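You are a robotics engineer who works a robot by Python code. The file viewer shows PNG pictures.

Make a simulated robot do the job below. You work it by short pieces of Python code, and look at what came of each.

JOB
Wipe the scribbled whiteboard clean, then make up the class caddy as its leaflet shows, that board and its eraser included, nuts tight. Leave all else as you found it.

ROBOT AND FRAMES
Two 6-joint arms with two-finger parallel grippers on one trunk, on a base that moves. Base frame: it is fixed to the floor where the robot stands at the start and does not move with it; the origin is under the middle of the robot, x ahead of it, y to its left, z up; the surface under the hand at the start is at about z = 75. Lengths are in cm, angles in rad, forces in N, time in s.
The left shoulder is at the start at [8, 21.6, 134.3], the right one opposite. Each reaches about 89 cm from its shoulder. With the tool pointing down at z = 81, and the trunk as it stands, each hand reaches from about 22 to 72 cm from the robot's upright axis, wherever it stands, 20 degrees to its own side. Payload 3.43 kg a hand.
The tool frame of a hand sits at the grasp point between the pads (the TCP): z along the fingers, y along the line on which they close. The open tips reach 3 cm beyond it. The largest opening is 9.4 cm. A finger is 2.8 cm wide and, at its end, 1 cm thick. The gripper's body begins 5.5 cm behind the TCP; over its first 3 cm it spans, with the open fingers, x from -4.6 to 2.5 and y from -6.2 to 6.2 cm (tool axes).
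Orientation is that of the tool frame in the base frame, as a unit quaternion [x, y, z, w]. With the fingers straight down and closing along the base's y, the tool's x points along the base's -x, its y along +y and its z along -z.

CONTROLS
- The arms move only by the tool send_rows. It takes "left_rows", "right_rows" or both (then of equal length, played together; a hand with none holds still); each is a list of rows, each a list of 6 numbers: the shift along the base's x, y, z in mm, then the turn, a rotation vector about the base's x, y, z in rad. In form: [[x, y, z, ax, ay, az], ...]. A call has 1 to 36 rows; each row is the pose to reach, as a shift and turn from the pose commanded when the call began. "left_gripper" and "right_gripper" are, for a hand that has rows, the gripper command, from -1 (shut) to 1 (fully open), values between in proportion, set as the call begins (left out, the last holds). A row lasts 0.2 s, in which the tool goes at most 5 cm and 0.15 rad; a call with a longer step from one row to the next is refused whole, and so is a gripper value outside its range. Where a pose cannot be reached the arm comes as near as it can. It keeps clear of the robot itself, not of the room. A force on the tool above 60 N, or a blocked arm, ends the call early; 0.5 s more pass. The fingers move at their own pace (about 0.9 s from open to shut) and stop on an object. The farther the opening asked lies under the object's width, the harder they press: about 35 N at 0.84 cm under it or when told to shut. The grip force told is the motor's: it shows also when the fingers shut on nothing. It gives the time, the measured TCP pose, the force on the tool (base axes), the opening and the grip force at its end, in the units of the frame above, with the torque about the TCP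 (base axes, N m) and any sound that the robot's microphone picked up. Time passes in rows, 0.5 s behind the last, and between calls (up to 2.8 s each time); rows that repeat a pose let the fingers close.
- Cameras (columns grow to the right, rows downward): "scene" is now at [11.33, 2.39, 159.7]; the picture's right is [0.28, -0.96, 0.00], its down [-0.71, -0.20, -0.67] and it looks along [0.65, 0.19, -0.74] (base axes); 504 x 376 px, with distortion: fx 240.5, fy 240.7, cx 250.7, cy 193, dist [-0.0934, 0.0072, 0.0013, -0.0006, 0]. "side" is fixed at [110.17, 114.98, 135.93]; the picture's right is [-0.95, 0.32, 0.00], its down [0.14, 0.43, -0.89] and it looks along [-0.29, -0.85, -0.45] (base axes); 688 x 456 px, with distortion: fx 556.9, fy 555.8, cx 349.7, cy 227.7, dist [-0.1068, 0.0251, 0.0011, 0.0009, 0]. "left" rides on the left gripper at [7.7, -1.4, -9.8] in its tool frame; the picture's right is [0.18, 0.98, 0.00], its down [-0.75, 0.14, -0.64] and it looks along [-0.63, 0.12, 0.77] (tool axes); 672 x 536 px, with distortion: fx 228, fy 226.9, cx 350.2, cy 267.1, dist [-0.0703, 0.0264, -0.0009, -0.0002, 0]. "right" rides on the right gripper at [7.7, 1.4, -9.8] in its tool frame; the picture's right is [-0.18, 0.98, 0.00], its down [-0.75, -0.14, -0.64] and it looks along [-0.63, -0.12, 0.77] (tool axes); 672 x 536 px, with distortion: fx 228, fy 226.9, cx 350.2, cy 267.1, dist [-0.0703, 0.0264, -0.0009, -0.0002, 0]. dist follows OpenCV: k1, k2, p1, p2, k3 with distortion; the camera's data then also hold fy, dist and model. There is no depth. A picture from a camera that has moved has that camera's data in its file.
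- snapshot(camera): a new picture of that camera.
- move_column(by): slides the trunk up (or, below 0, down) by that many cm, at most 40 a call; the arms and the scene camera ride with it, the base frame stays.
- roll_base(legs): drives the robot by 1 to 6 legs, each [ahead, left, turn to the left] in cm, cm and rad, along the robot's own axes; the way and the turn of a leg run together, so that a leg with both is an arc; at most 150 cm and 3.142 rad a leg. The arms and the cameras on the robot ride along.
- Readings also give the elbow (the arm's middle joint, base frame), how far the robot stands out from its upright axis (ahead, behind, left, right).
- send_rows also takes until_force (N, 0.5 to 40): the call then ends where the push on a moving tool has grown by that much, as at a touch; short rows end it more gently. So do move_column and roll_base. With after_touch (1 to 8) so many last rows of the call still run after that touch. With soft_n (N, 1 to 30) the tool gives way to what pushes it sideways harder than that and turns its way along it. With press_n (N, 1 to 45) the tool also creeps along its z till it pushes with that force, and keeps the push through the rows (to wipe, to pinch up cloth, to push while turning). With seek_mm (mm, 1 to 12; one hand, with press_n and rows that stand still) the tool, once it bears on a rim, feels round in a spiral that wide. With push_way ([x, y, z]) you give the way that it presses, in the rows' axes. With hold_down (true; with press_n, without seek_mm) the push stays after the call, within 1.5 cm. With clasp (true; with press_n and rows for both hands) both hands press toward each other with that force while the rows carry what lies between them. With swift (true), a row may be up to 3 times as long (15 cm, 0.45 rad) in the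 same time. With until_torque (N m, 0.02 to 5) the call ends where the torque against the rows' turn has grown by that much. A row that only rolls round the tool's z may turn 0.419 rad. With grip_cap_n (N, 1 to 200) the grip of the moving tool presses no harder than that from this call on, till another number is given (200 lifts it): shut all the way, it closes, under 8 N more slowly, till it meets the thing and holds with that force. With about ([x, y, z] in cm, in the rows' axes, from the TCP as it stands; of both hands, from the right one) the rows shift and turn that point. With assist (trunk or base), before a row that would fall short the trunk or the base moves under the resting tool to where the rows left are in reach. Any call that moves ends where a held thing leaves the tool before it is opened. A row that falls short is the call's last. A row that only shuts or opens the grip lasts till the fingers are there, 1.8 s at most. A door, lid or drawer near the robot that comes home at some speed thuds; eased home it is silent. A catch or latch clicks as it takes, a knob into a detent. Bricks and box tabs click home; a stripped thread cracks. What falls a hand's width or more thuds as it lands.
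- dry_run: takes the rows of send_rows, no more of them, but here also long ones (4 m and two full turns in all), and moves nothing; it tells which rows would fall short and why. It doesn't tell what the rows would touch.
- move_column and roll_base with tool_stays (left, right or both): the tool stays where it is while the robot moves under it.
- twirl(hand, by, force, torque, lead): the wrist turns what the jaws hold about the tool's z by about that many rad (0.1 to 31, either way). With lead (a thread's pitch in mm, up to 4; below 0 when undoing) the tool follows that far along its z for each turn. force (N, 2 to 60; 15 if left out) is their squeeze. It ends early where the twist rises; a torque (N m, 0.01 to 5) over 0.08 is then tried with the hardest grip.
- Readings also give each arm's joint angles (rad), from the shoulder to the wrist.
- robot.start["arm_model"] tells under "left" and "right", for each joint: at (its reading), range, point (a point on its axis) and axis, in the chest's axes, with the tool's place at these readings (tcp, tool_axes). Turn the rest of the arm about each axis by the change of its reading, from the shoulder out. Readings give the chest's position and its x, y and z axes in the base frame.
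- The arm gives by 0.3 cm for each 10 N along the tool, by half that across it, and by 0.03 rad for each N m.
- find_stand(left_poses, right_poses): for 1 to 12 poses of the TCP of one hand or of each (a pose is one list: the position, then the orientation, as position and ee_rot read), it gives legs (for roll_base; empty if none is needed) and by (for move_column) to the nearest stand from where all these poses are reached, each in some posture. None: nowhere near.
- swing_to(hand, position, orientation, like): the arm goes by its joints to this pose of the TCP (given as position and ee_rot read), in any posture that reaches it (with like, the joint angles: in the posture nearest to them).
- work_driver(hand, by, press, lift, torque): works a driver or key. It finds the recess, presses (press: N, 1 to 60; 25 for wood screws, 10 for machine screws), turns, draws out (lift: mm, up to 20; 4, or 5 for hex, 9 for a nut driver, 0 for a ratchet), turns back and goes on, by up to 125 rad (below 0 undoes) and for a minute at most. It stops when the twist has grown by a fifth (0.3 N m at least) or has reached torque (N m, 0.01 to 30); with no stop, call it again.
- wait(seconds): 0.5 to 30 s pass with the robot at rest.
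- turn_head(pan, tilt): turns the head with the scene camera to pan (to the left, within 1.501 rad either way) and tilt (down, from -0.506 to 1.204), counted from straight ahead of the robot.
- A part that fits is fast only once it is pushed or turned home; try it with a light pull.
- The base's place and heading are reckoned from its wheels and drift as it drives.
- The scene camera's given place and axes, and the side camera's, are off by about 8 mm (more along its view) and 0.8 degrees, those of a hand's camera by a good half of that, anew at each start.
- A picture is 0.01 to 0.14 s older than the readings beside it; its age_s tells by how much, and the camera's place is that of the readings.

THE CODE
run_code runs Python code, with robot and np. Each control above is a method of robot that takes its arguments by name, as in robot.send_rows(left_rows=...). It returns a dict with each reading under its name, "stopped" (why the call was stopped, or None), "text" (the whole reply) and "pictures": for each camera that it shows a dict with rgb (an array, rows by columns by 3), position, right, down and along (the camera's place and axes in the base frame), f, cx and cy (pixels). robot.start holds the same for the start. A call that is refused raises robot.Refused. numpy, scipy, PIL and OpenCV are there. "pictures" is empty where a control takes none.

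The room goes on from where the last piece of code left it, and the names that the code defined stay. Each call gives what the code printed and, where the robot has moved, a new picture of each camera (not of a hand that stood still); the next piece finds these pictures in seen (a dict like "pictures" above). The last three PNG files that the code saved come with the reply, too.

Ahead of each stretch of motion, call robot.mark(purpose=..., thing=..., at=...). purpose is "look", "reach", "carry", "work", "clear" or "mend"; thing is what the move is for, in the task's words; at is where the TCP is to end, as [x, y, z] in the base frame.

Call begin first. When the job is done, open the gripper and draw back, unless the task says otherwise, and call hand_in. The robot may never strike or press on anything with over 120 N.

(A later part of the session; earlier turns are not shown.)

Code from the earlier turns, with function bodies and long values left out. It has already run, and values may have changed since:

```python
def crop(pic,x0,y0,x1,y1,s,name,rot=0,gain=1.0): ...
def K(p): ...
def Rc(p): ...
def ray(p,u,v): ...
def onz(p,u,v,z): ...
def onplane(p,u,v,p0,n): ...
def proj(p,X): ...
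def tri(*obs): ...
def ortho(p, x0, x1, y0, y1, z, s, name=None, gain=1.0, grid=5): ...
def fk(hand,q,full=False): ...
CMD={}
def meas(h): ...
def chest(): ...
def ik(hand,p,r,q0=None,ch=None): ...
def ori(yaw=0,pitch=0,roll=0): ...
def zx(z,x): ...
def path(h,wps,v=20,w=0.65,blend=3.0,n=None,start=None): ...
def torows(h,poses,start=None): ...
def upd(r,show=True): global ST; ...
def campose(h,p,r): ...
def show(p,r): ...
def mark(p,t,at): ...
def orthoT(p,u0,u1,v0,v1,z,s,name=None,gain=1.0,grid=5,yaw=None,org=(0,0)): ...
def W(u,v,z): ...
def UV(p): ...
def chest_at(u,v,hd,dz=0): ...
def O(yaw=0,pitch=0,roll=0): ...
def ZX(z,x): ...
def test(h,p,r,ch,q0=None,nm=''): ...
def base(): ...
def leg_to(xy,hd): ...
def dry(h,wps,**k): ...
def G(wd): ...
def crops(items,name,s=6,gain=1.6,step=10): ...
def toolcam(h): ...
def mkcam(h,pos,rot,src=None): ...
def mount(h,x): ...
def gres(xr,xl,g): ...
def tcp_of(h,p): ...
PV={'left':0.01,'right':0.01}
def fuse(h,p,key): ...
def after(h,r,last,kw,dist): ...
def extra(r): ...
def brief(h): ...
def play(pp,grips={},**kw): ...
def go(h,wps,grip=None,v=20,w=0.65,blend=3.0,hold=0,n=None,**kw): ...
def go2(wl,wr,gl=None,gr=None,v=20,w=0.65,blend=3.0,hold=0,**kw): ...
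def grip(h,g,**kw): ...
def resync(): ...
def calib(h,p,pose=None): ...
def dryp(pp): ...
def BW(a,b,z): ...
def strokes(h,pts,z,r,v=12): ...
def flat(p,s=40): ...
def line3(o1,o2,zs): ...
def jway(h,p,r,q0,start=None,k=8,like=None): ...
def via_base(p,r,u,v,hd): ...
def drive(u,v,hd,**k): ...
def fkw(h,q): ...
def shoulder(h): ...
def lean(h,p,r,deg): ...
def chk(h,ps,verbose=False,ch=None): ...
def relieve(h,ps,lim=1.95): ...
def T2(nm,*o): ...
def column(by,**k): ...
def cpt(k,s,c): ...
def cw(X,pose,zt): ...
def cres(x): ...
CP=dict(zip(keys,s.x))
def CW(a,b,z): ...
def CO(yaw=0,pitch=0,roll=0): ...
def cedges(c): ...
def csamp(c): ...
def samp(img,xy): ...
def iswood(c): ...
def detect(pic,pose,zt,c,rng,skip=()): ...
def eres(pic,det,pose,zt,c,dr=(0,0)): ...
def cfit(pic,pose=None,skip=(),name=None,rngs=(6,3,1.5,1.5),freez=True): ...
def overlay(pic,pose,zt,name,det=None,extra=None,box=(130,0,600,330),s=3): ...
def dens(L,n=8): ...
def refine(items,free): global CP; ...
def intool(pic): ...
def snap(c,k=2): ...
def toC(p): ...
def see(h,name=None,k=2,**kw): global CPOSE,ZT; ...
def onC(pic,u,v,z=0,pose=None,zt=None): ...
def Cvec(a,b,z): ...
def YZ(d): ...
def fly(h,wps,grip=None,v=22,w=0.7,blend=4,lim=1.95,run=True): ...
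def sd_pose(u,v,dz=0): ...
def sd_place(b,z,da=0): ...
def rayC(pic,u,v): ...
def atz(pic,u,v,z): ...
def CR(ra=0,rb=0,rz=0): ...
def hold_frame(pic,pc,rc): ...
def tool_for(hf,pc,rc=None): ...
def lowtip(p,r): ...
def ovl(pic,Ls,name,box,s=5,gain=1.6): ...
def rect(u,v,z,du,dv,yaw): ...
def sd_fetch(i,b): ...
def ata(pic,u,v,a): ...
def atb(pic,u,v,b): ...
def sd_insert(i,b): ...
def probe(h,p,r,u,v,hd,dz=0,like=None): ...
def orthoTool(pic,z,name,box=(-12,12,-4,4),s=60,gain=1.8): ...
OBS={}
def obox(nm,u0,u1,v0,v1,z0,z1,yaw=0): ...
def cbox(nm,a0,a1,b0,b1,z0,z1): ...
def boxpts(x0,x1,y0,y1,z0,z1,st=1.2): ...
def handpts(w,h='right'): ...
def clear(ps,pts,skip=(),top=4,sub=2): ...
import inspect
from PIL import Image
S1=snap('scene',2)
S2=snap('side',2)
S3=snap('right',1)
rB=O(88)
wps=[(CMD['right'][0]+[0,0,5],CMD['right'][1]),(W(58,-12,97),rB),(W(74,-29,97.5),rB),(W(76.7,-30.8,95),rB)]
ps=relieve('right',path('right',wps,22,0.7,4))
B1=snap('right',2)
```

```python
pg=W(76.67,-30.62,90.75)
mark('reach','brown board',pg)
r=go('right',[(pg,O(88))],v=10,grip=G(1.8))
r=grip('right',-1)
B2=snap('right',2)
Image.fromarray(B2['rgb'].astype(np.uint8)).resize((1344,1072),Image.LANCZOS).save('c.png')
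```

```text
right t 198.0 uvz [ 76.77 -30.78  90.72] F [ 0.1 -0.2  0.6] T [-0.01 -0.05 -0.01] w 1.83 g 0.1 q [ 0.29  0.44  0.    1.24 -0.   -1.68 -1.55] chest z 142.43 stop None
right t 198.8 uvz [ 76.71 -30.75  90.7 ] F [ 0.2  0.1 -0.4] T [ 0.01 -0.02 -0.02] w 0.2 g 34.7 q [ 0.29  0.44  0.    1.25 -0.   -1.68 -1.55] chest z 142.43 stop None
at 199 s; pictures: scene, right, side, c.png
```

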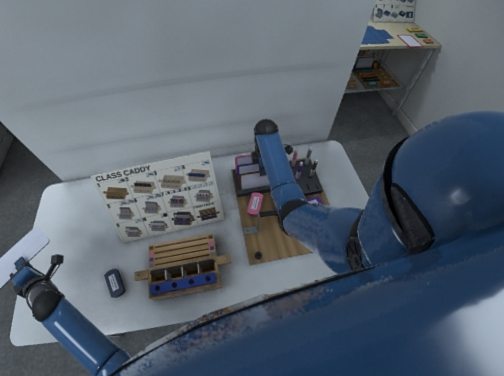

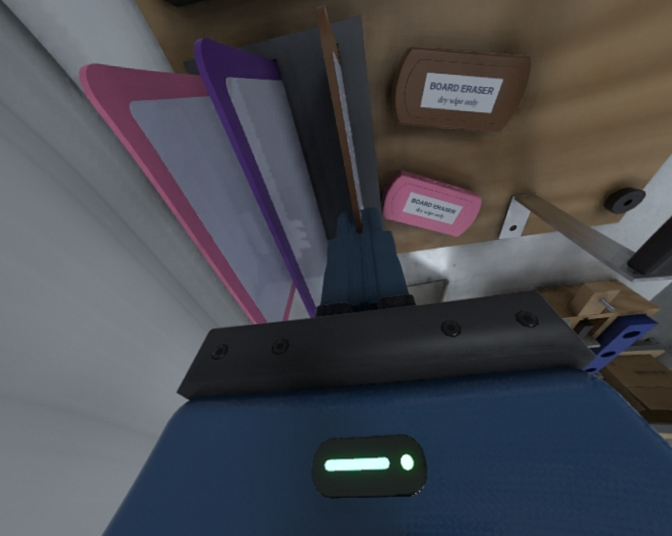

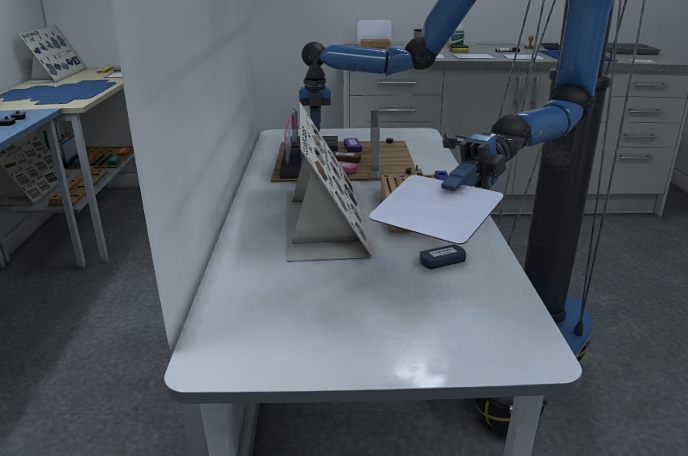

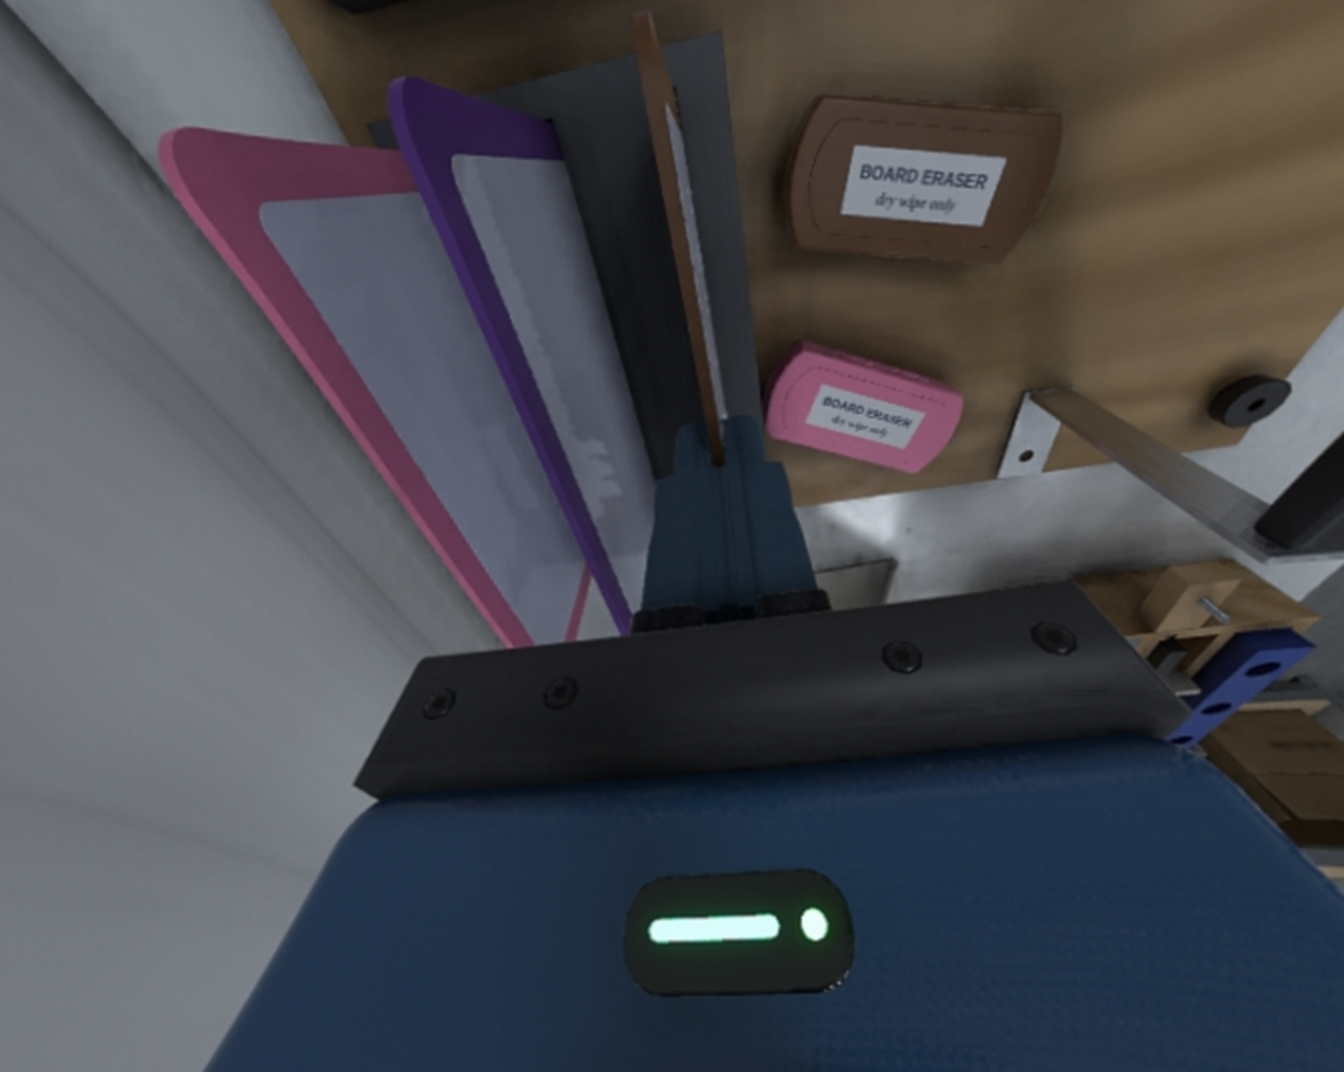

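```python
BP=boxpts(-9.75,9.75,-0.15,0.15,0.95,14.95,0.8)
def slot_a(k): return CP['s0']+CP['sp']*k
p0=CMD['right'][0]
tgt=CW(slot_a(3),0,14.95+1.3)
wps=[(p0+[0,0,5.0],O(88)),(W(73,-30,98),O(88)),(W(65.5,-27,98),O(88.5)),(W(64,-10,98),CO(90)),(W(59.5,2,97.8),CO(90)),(tgt,CO(90))]
ps=relieve('right',path('right',wps,22,0.7,3))
del OBS['b_brown']
clear(ps[2:],BP,top=6); clear(ps,handpts(0.3))
print([UV(p).round(1).tolist() for p,r in ps])
dryp({'right':ps})
```

```text
lean [0. 0. 2. 4. 6. 6. 6. 6. 5. 4. 3. 2. 0. 0.]
clear [('caddy', (1.3, 11)), ('leaflet', (1.49, 3)), ('brack', (4.04, 0)), ('hlegL', (5.07, 5)), ('hbar', (5.3, 5)), ('block', (6.01, 0))]
clear [('b_purple', (2.89, 0)), ('hlegL', (6.75, 5)), ('hbar', (6.9, 5)), ('b_pink', (7.18, 0))]
[[76.7, -30.7, 91.8], [76.3, -30.6, 94.7], [73.7, -30.1, 97.3], [69.9, -28.7, 98.0], [66.4, -26.8, 98.0], [65.2, -23.1, 98.0], [64.8, -18.9, 98.0], [64.4, -14.6, 98.0], [63.8, -10.4, 98.0], [62.6, -6.3, 97.9], [61.1, -2.3, 97.9], [59.5, 1.7, 97.7], [58.2, 4.5, 97.4], [57.7, 5.4, 97.2]]
dry 14 every row is in reach
at 199 s; pictures: scene, side
```

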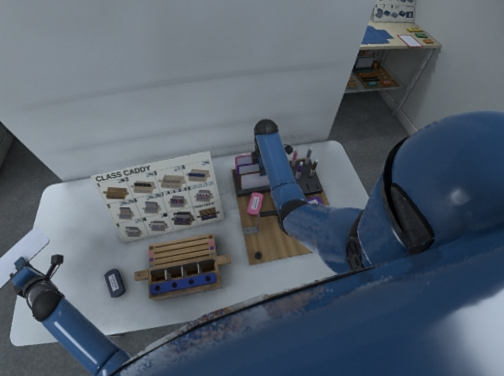

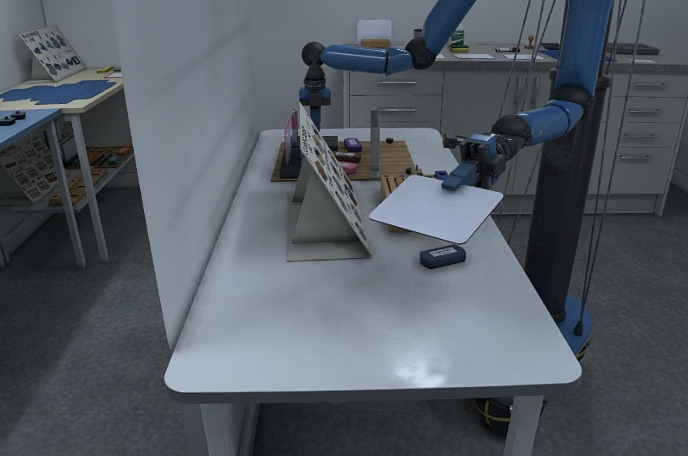

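```python
wps=[(p0+[0,0,6.0],O(88)),(W(72,-30.3,98),O(88)),(W(63.8,-28,98),O(88.5)),(W(62.5,-12,98),CO(90)),(W(58.8,2,97.8),CO(90)),(tgt,CO(90))]
ps=relieve('right',path('right',wps,20,0.7,2.5))
c1=clear(ps[2:-2],BP,top=6); clear(ps,handpts(0.3))
print([UV(p).round(1).tolist() for p,r in ps])
if c1>1.7 and dryp({'right':ps}):
    mark('carry','brown board',CW(slot_a(3),0,10))
    r=play({'right':ps})
    B3=see('right','a.png')
    Image.fromarray(B3['rgb'].astype(np.uint8)).resize((1344,1072),Image.LANCZOS).save('c.png')
```

```text
lean [0. 0. 1. 3. 6. 8. 8. 8. 8. 6. 6. 5. 4. 2. 0. 0.]
clear [('caddy', (1.6, 11)), ('leaflet', (2.82, 4)), ('hlegL', (3.48, 7)), ('hbar', (3.71, 7)), ('brack', (3.77, 0)), ('block', (5.48, 0))]
clear [('b_purple', (2.84, 0)), ('hlegL', (5.73, 7)), ('hbar', (5.85, 7)), ('b_pink', (7.15, 0))]
[[76.7, -30.7, 91.7], [76.7, -30.7, 94.4], [75.1, -30.6, 97.0], [71.5, -30.1, 97.9], [67.8, -29.1, 98.0], [64.6, -27.7, 98.0], [63.5, -24.5, 98.0], [63.2, -20.6, 98.0], [62.9, -16.8, 98.0], [62.5, -13.0, 98.0], [61.8, -9.2, 98.0], [60.8, -5.5, 97.9], [59.8, -1.8, 97.9], [58.8, 1.9, 97.7], [57.9, 4.5, 97.4], [57.7, 5.4, 97.2]]
at 199 s; pictures: none, as the robot has not moved
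```

```python
if dryp({'right':ps}):
    mark('carry','brown board',CW(slot_a(3),0,10))
    r=play({'right':ps})
    B3=see('right','a.png')
    Image.fromarray(B3['rgb'].astype(np.uint8)).resize((1344,1072),Image.LANCZOS).save('c.png')
```

```text
dry 16 every row is in reach
right t 202.5 uvz [57.65  5.2  97.24] F [-0.8 -0.3 -0.9] T [-0.    0.01 -0.02] w 0.2 g 34.7 q [-0.56  0.37  0.    1.56  0.   -1.93 -0.7 ] chest z 142.43 stop None
caddy [45.164  5.75  -1.332 80.933 -0.     0.   ] n 451 inl 450 med 0.12 sd [0.032 0.039 0.036 0.032]
tcp in caddy [12.51 -0.18 16.25] rot(deg) [ 0.13 -0.22 89.82]
at 202 s; pictures: scene, right, side, a.png, c.png
```

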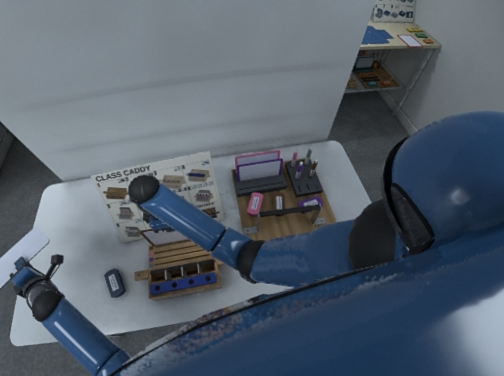

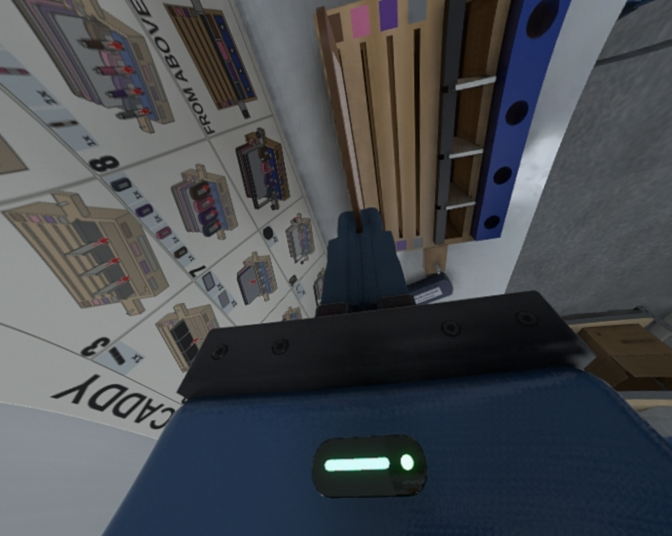

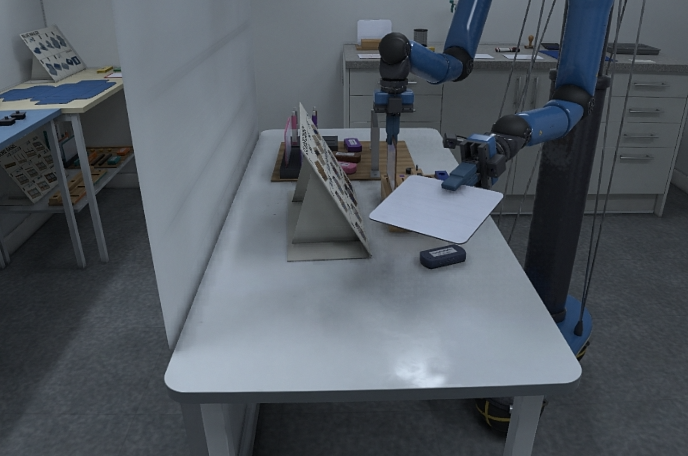

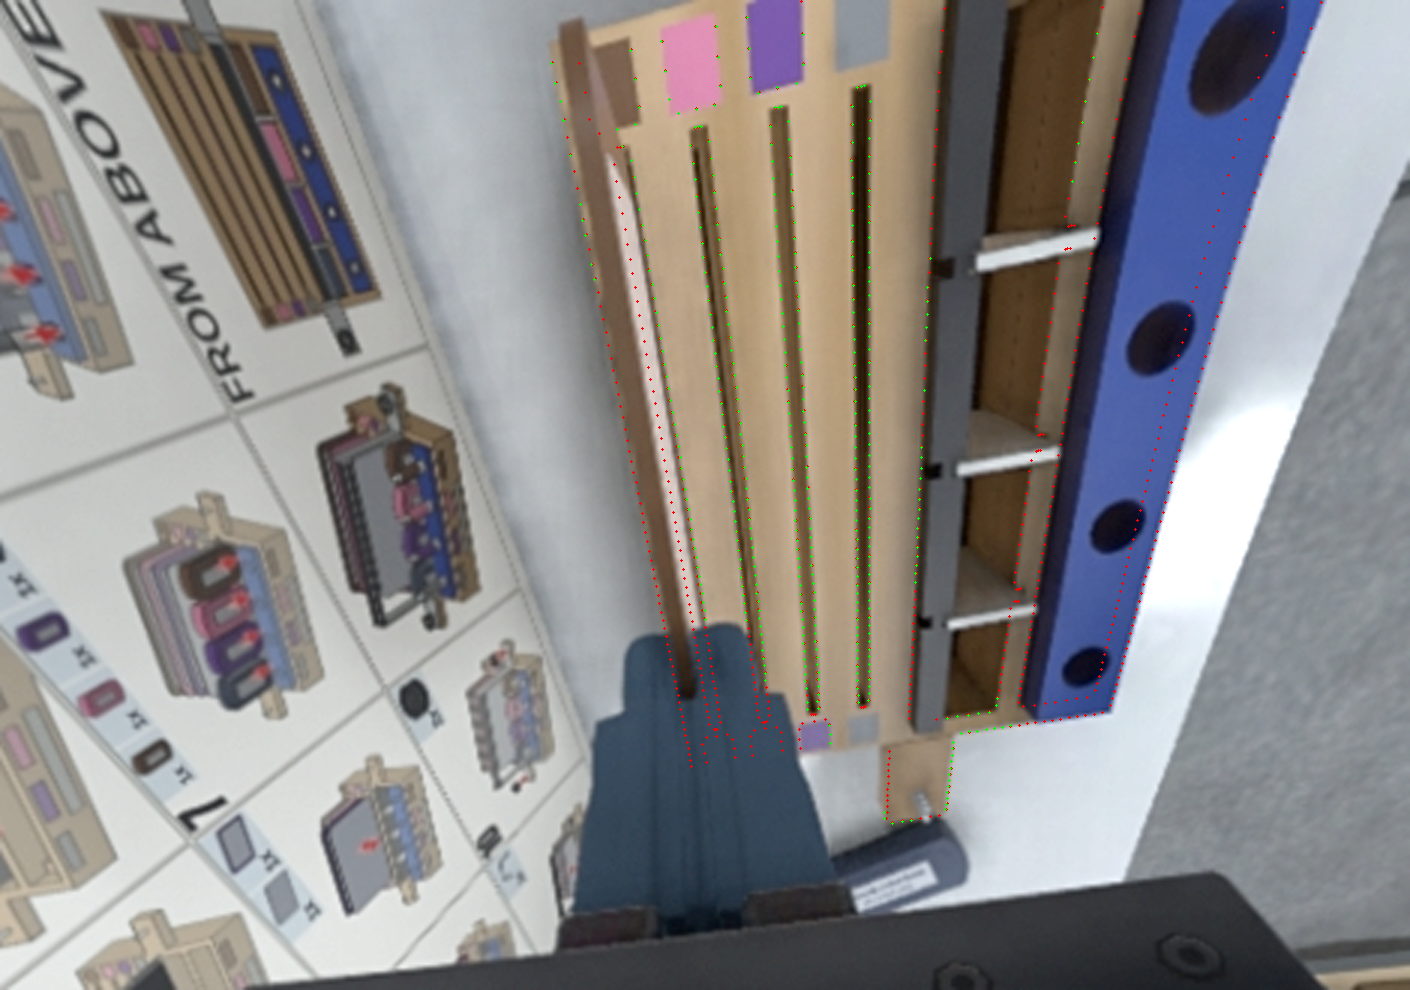

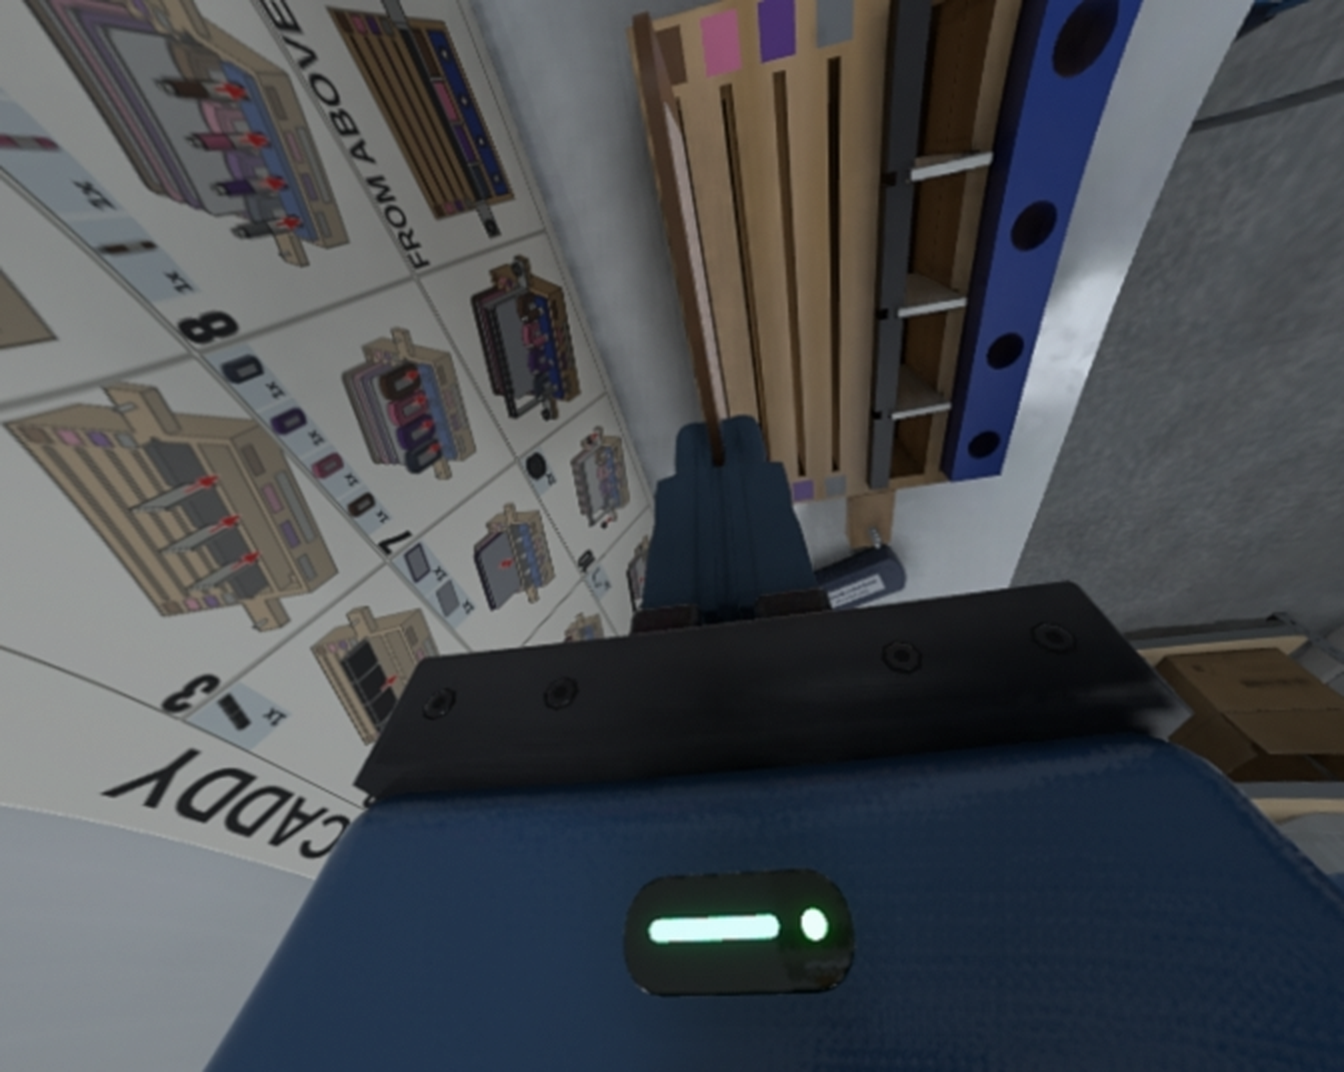

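```python
import cv2
def tw(pic,x,y,z): t,r=pic['tcp']; return t+r.apply([x,y,z])
def zoom(pic,box,name,s=10,gain=1.6,pts=(),cols=None):
    x0,y0,x1,y1=box
    im=np.clip(pic['rgb'][y0:y1,x0:x1].astype(float)*gain,0,255).astype(np.uint8)
    im=np.ascontiguousarray(cv2.resize(im,None,fx=s,fy=s,interpolation=cv2.INTER_CUBIC))
    for i,P in enumerate(pts):
        c=(cols or [(255,0,0),(0,255,0),(0,255,255),(255,255,0),(255,0,255),(0,0,255)])[i%6]
        for X in P:
            u,v=proj(pic,X)[:2]
            cv2.circle(im,(int(round((u-x0+.5)*s-.5)),int(round((v-y0+.5)*s-.5))),1,c,-1)
    if name: Image.fromarray(im).save(name)
    return im
print(proj(B3,tw(B3,0,0,3)))
def seg(a,b,n=30): return np.linspace(a,b,n)
def boardlines(pic,ys=0.15,x0=-9.75,x1=9.75,z0=.95,z1=14.95):
    return [seg(tw(pic,x0,ys,z1),tw(pic,x1,ys,z1),60), seg(tw(pic,x1,ys,z0),tw(pic,x1,ys,z1)), np.r_[seg(tw(pic,x0,ys,z0),tw(pic,x1,ys,z0),60),seg(tw(pic,x0,-ys,z0),tw(pic,x1,-ys,z0),60)]]
a3=slot_a(3)
sl=np.r_[seg(CW(a3-.246,-9.92,0),CW(a3-.246,9.92,0),60),seg(CW(a3-.246,-9.92,0),CW(a3+.246,-9.92,0),4)]
i1=zoom(B3,(305,0,365,100),None,10,pts=boardlines(B3)+[sl]); i2=zoom(B3,(325,130,385,230),None,10,pts=boardlines(B3)+[sl])
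Image.fromarray(np.hstack([i1,i2])).save('a.png')
i1=zoom(B3,(305,0,365,100),None,10); i2=zoom(B3,(325,130,385,230),None,10)
Image.fromarray(np.hstack([i1,i2])).save('b.png')
```

```text
[[360.877 229.135]]
Traceback (most recent call last):
  File "code108", line 20, in <module>
    i1=zoom(B3,(305,0,365,100),None,10,pts=boardlines(B3)+[sl]); i2=zoom(B3,(325,130,385,230),None,10,pts=boardlines(B3)+[sl])
  File "code108", line 10, in zoom
    u,v=proj(pic,X)[:2]
    ^^^
ValueError: not enough values to unpack (expected 2, got 1)
at 202 s; pictures: none, as the robot has not moved
```

```python
def zoom(pic,box,name,s=10,gain=1.6,pts=(),cols=None):
    x0,y0,x1,y1=box
    im=np.clip(pic['rgb'][y0:y1,x0:x1].astype(float)*gain,0,255).astype(np.uint8)
    im=np.ascontiguousarray(cv2.resize(im,None,fx=s,fy=s,interpolation=cv2.INTER_CUBIC))
    for i,P in enumerate(pts):
        c=(cols or [(255,0,0),(0,255,0),(0,255,255),(255,255,0),(255,0,255),(0,0,255)])[i%6]
        for u,v in proj(pic,np.array(P)):
            if abs(u)<5000 and abs(v)<5000: cv2.circle(im,(int(round((u-x0+.5)*s-.5)),int(round((v-y0+.5)*s-.5))),1,c,-1)
    if name: Image.fromarray(im).save(name)
    return im
i1=zoom(B3,(305,0,365,100),None,10,pts=boardlines(B3)+[sl]); i2=zoom(B3,(325,130,385,230),None,10,pts=boardlines(B3)+[sl])
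Image.fromarray(np.hstack([i1,i2])).save('a.png')
i1=zoom(B3,(305,0,365,100),None,10); i2=zoom(B3,(325,130,385,230),None,10)
Image.fromarray(np.hstack([i1,i2])).save('b.png')
```

```text
at 202 s; pictures: a.png, b.png
```

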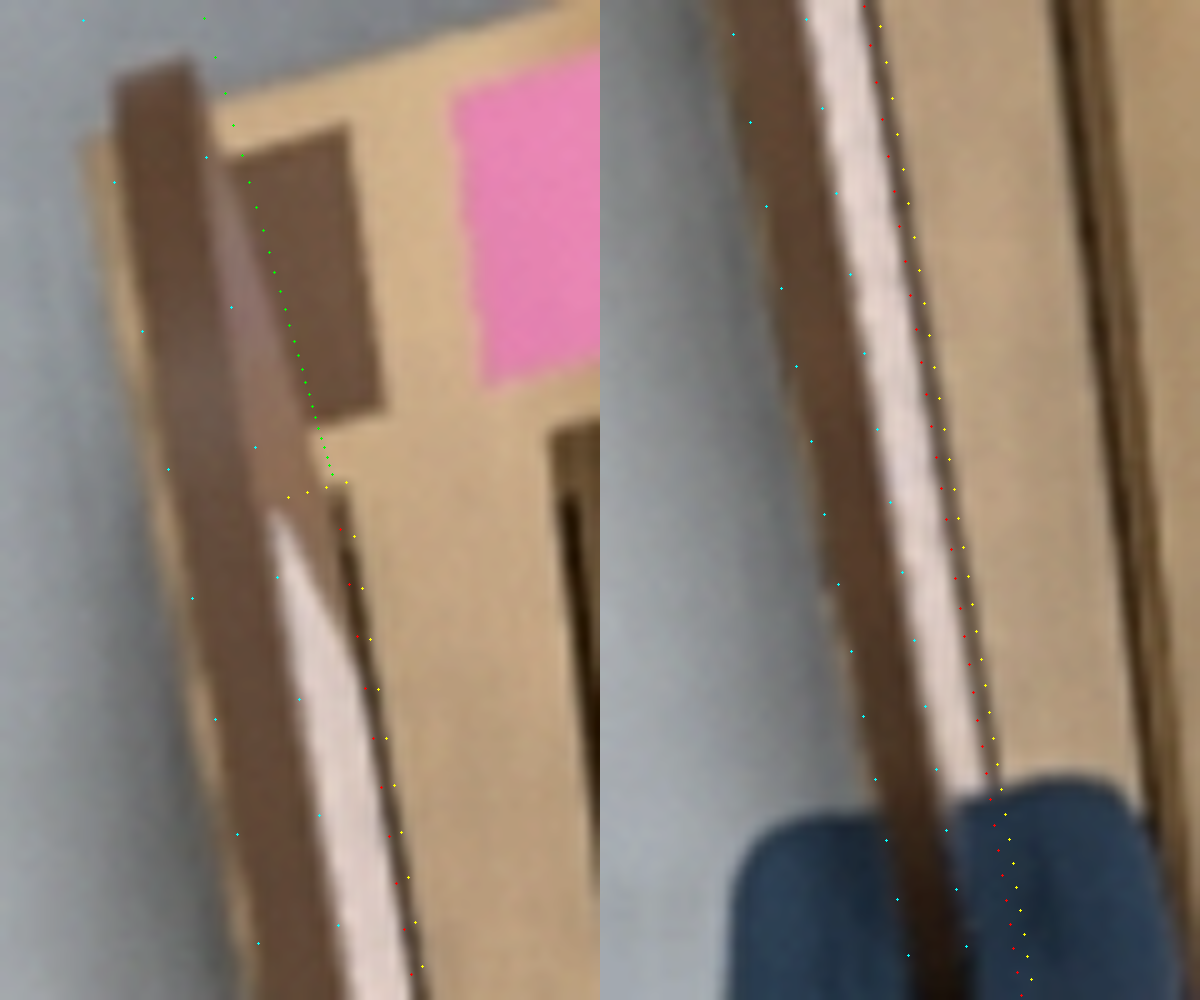

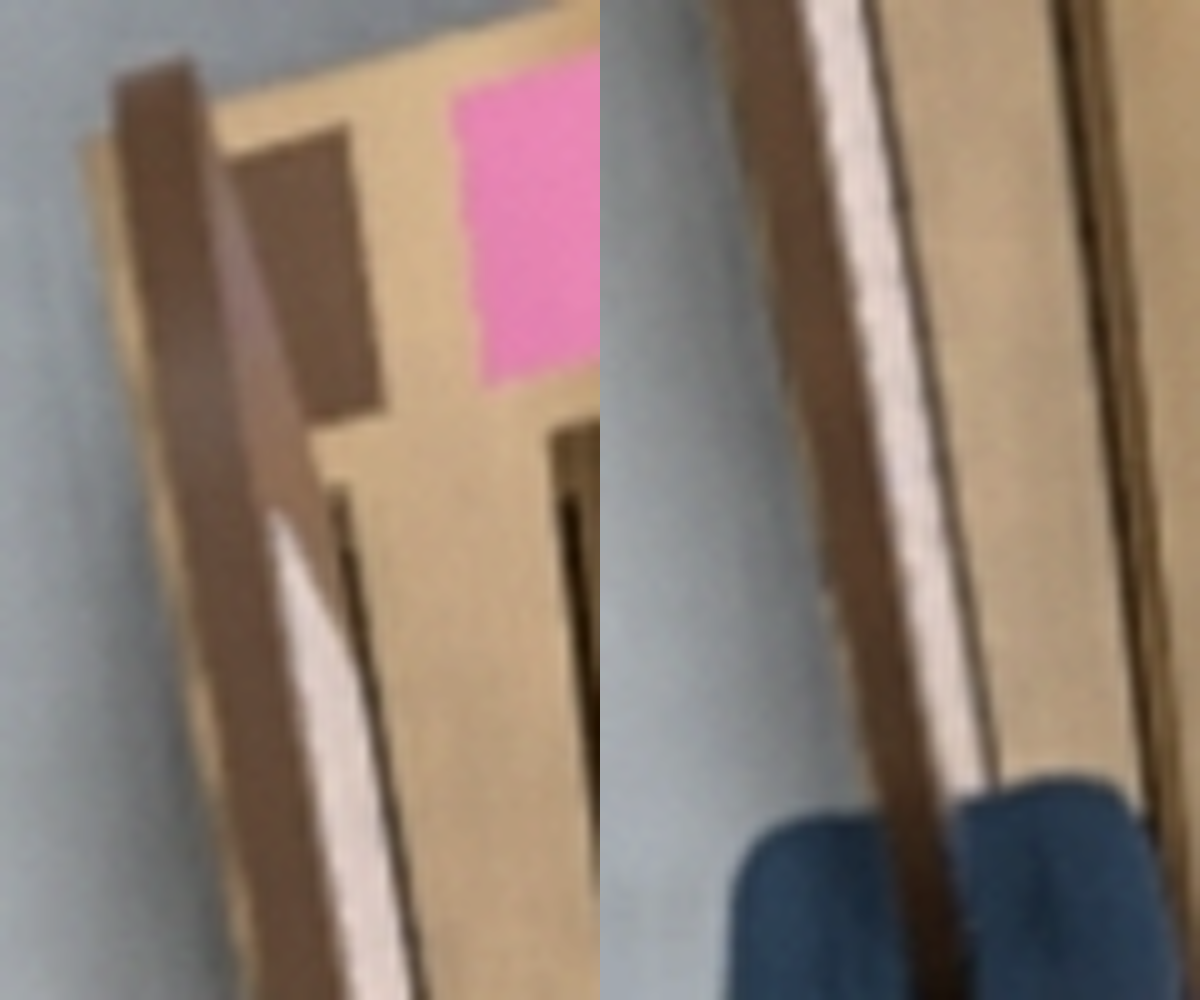

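```python
def rayT(pic,u,v):
    t,r=pic['tcp']; c=np.array(pic['position']); X=onz(pic,u,v,50.)
    X=np.array(X).ravel(); o=r.inv().apply(c-t); d=r.inv().apply(X-c); return o,d/np.linalg.norm(d)
def atT(pic,u,v,ax,val):
    o,d=rayT(pic,u,v); return o+d*(val-o[ax])/d[ax]
print(rayT(B3,320,6.3))
for z in(0.95,1.95): print('corner',atT(B3,319.7,6.2,2,z), atT(B3,316,7.3,2,z),atT(B3,323.3,5.4,2,z))
print('white corner',atT(B3,331.7,50.5,1,0.15),atT(B3,331.7,50.5,2,2.0),'white bottom',atT(B3,340,65,1,0.15),atT(B3,340,65,2,13.9))
# far/near ends from the picture before the grasp
t,r=B2['tcp']
for (u,v) in [(328.3,30.7),(374.6,299.2)]:
    for z in (89.7,89.8,89.9): print(u,v,z,UV(np.ravel(onz(B1,u,v,z))).round(2))
print(UV(B1['tcp'][0]),UV(B2['tcp'][0]))
print(T2('near corner',(B1,328.3,30.7),(B2,321.3,6.4)))
```

```text
(array([ 7.258,  0.562, -9.41 ]), array([ 0.192, -0.049,  0.98 ]))
corner [9.295 0.031 0.95 ] [ 9.294 -0.088  0.95 ] [9.291 0.144 0.95 ]
corner [ 9.492 -0.02   1.95 ] [ 9.491 -0.151  1.95 ] [9.487 0.104 1.95 ]
white corner [8.316 0.15  1.447] [8.37  0.129 2.   ] white bottom [ 8.515  0.15  12.562] [ 8.591  0.125 13.9  ]
328.3 30.7 89.7 [ 76.32 -40.01  89.7 ]
328.3 30.7 89.8 [ 76.31 -39.99  89.8 ]
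328.3 30.7 89.9 [ 76.31 -39.98  89.9 ]
374.6 299.2 89.7 [ 77.01 -21.41  89.7 ]
374.6 299.2 89.8 [ 77.   -21.52  89.8 ]
374.6 299.2 89.9 [ 76.99 -21.63  89.9 ]
[ 76.671 -30.634  95.054] [ 76.698 -30.696  90.728]
near corner [ 76.34 -40.05  89.43] [0.01 0.01]
[ 76.34  -40.045  89.427]
at 202 s; pictures: none, as the robot has not moved
```

```python
def board_hf(dx,dy=0,z1=14.95,yaw=90): return (np.array([dx,dy,z1]),CO(yaw).inv()*CR())
hf=board_hf(-0.25)
t,r=B3['tcp']; print('bottom now',toC(t+r.apply(hf[0])).round(2))
a3=slot_a(3)
w1=tool_for(hf,(a3,0,0.5)); w2=tool_for(hf,(a3,0,-5.4))
print(toC(w1[0]),toC(w2[0]))
mark('carry','brown board',w2[0])
r=go('right',[w1,w2],v=4,blend=0,until_force=4)
B4=see('right','a.png'); t,r=B4['tcp']; print('bottom now',toC(t+r.apply(hf[0])).round(2))
```

```text
bottom now [12.53  0.13  1.3 ]
[12.508 -0.25  15.45 ] [12.508 -0.25   9.55 ]
right t 206.0 uvz [57.75  5.19 90.86] F [ 0.5 -0.1 -0.2] T [ 0.06 -0.02  0.  ] w 0.2 g 35.2 q [-0.56  0.35  0.    1.39 -0.   -1.75 -0.71] chest z 142.42 stop stopped in row 11 (right hand): the force on the tool changed by as much as was asked; the commanded pose now lies on the row's line, as far along as the tool got
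  | stopped in row 11 (right hand): the force on the tool changed by as much as was asked; the commanded pose now lies on the row's line, as far along as the tool got
caddy [45.156  5.71  -1.446 80.883 -0.003  0.   ] n 375 inl 358 med 0.17 sd [0.028 0.05  0.046 0.041]
tcp in caddy [12.57 -0.07  9.96] rot(deg) [-0.07  0.36 90.2 ]
bottom now [12.52  0.1  -4.99]
at 206 s; pictures: scene, right, side, a.png
```

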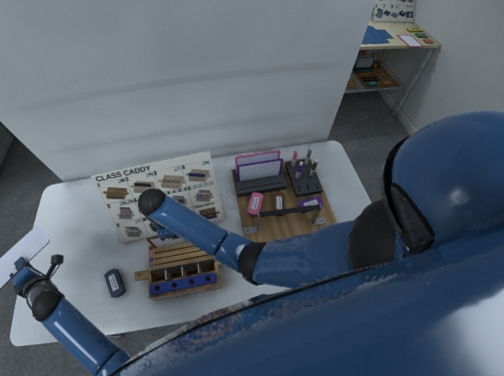

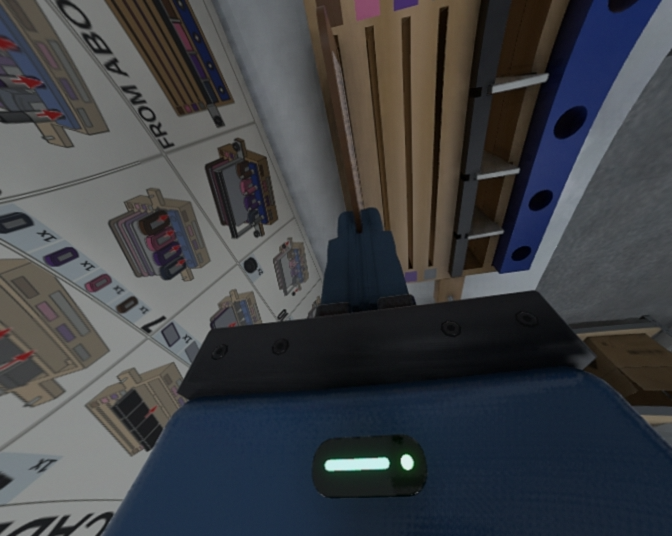

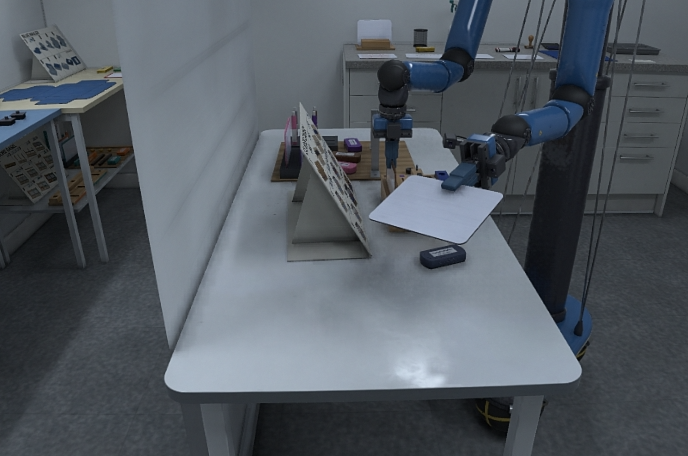

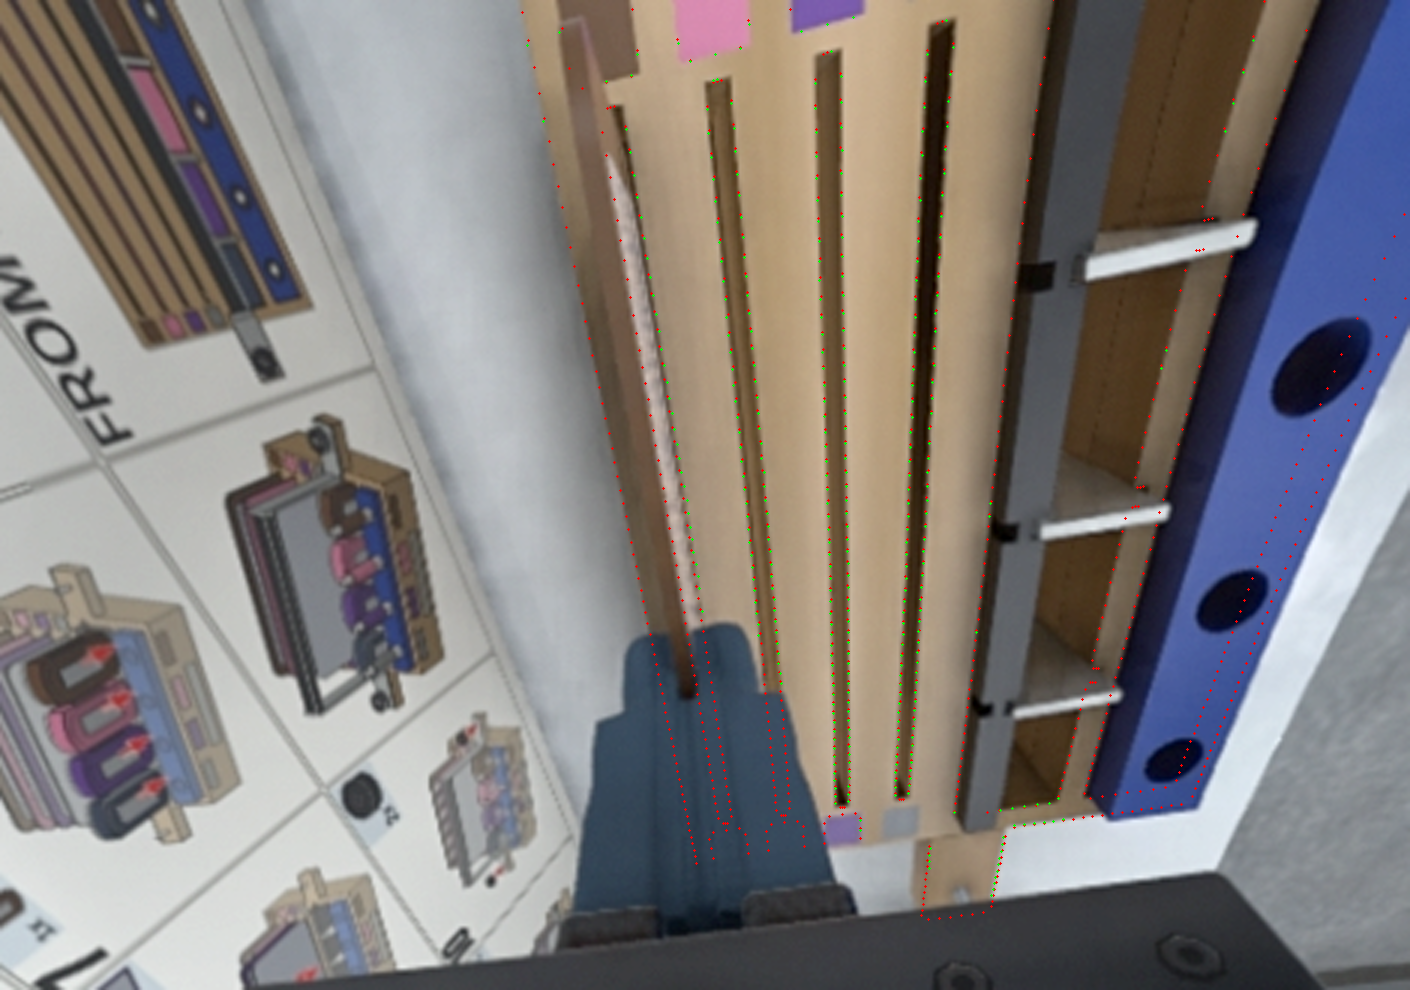

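```python
cbox('s_brown',a3-0.3,a3+0.3,-9.8,9.8,0,9.05)
mark('clear','brown board',CMD['right'][0]+[0,0,4])
r=grip('right',G(2.0))
p0,r0=CMD['right']
wps=[(p0+[0,0,5],r0),(W(66,-12,97),O(88)),(W(82,-28.5,97.5),O(88)),(W(85.65,-30.45,94.5),O(88))]
ps=relieve('right',path('right',wps,22,0.7,3)); clear(ps[2:],handpts(2.0))
mark('reach','pink board',W(85.65,-30.45,90.8))
r=fly('right',wps,blend=3)
B5=snap('right',2)
orthoT(B5,76,92,-44,-18,89.8,40,'b.png',gain=1.6,grid=1)
```

```text
right t 206.7 uvz [57.55  5.16 90.9 ] F [-0.6  0.3  0.3] T [ 0.02 -0.    0.01] w 1.99 g 0.1 q [-0.56  0.35  0.    1.4   0.   -1.75 -0.71] chest z 142.43 stop None
lean [0. 0. 0. 0. 2. 2. 2. 0. 0. 0. 0. 0. 0. 0.]
clear [('b_pink', (1.77, 11)), ('b_purple', (2.72, 10)), ('leaflet', (2.77, 5)), ('s_brown', (3.15, 0))]
lean [0. 0. 0. 0. 2. 2. 2. 0. 0. 0. 0. 0. 0. 0.]
dry 14 every row is in reach
right t 210.1 uvz [ 85.78 -30.6   94.51] F [-0.1 -0.1 -0.2] T [-0.01 -0.   -0.01] w 1.99 g 0.1 q [ 0.29  0.78  0.    0.78  0.   -1.56 -1.54] chest z 142.58 stop None
at 210 s; pictures: scene, right, side, b.png
```

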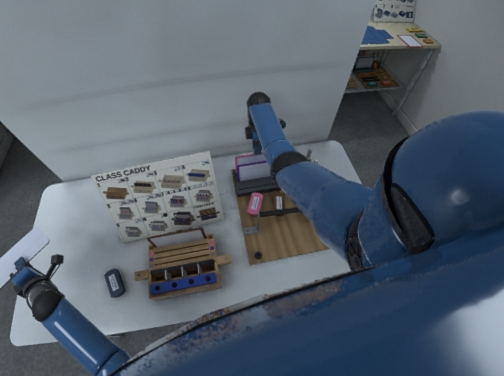

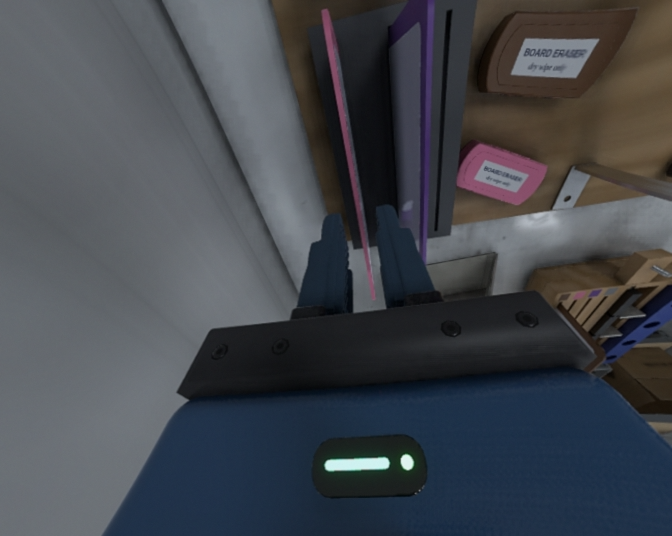

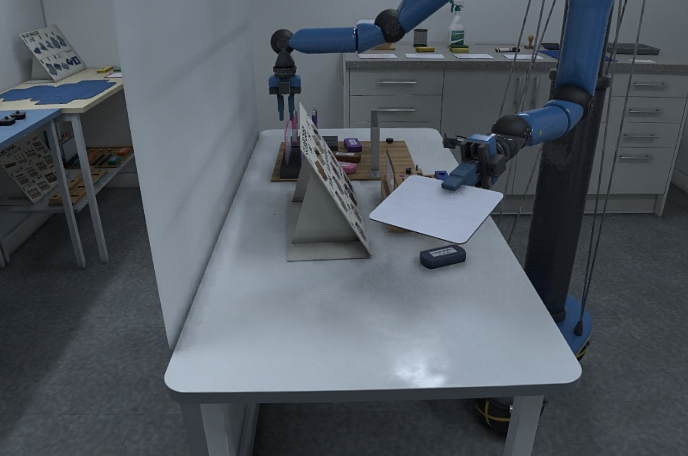

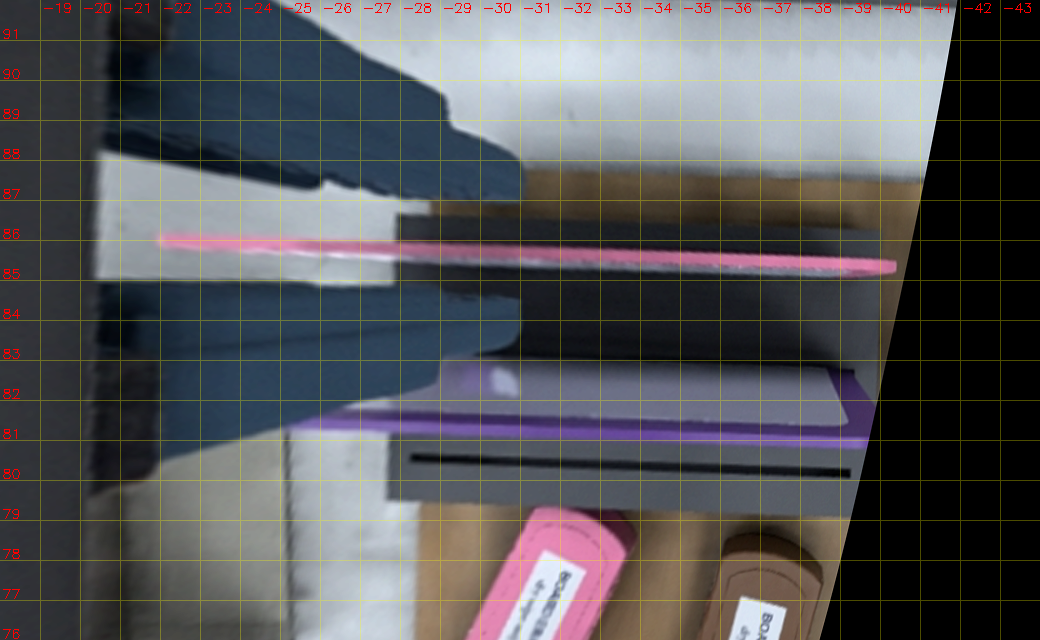

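```python
pg=W(85.68,-30.85,90.75)
dry('right',[(pg,O(88))],v=10)
r=go('right',[(pg,O(88))],v=10)
r=grip('right',-1)
B6=snap('right',2)
print(UV(B6['tcp'][0]))
zoom(B6,(305,0,365,100),'a.png',10,pts=boardlines(B6))
PV['right'],CMD['right']
```

```text
dry right 4 every row is in reach
right t 211.3 uvz [ 85.61 -30.85  90.75] F [ 0.1 -0.2  0.2] T [ 0.   -0.01  0.01] w 1.99 g 0.1 q [ 0.29  0.83  0.    0.56  0.   -1.39 -1.55] chest z 142.57 stop None
right t 212.2 uvz [ 85.63 -30.81  90.85] F [ 0.5 -0.8 -0.2] T [ 0.03 -0.01 -0.02] w 0.22 g 35.0 q [ 0.29  0.83  0.    0.56  0.   -1.39 -1.55] chest z 142.58 stop None
[ 85.666 -30.812  90.771]
at 212 s; pictures: scene, right, side, a.png
```

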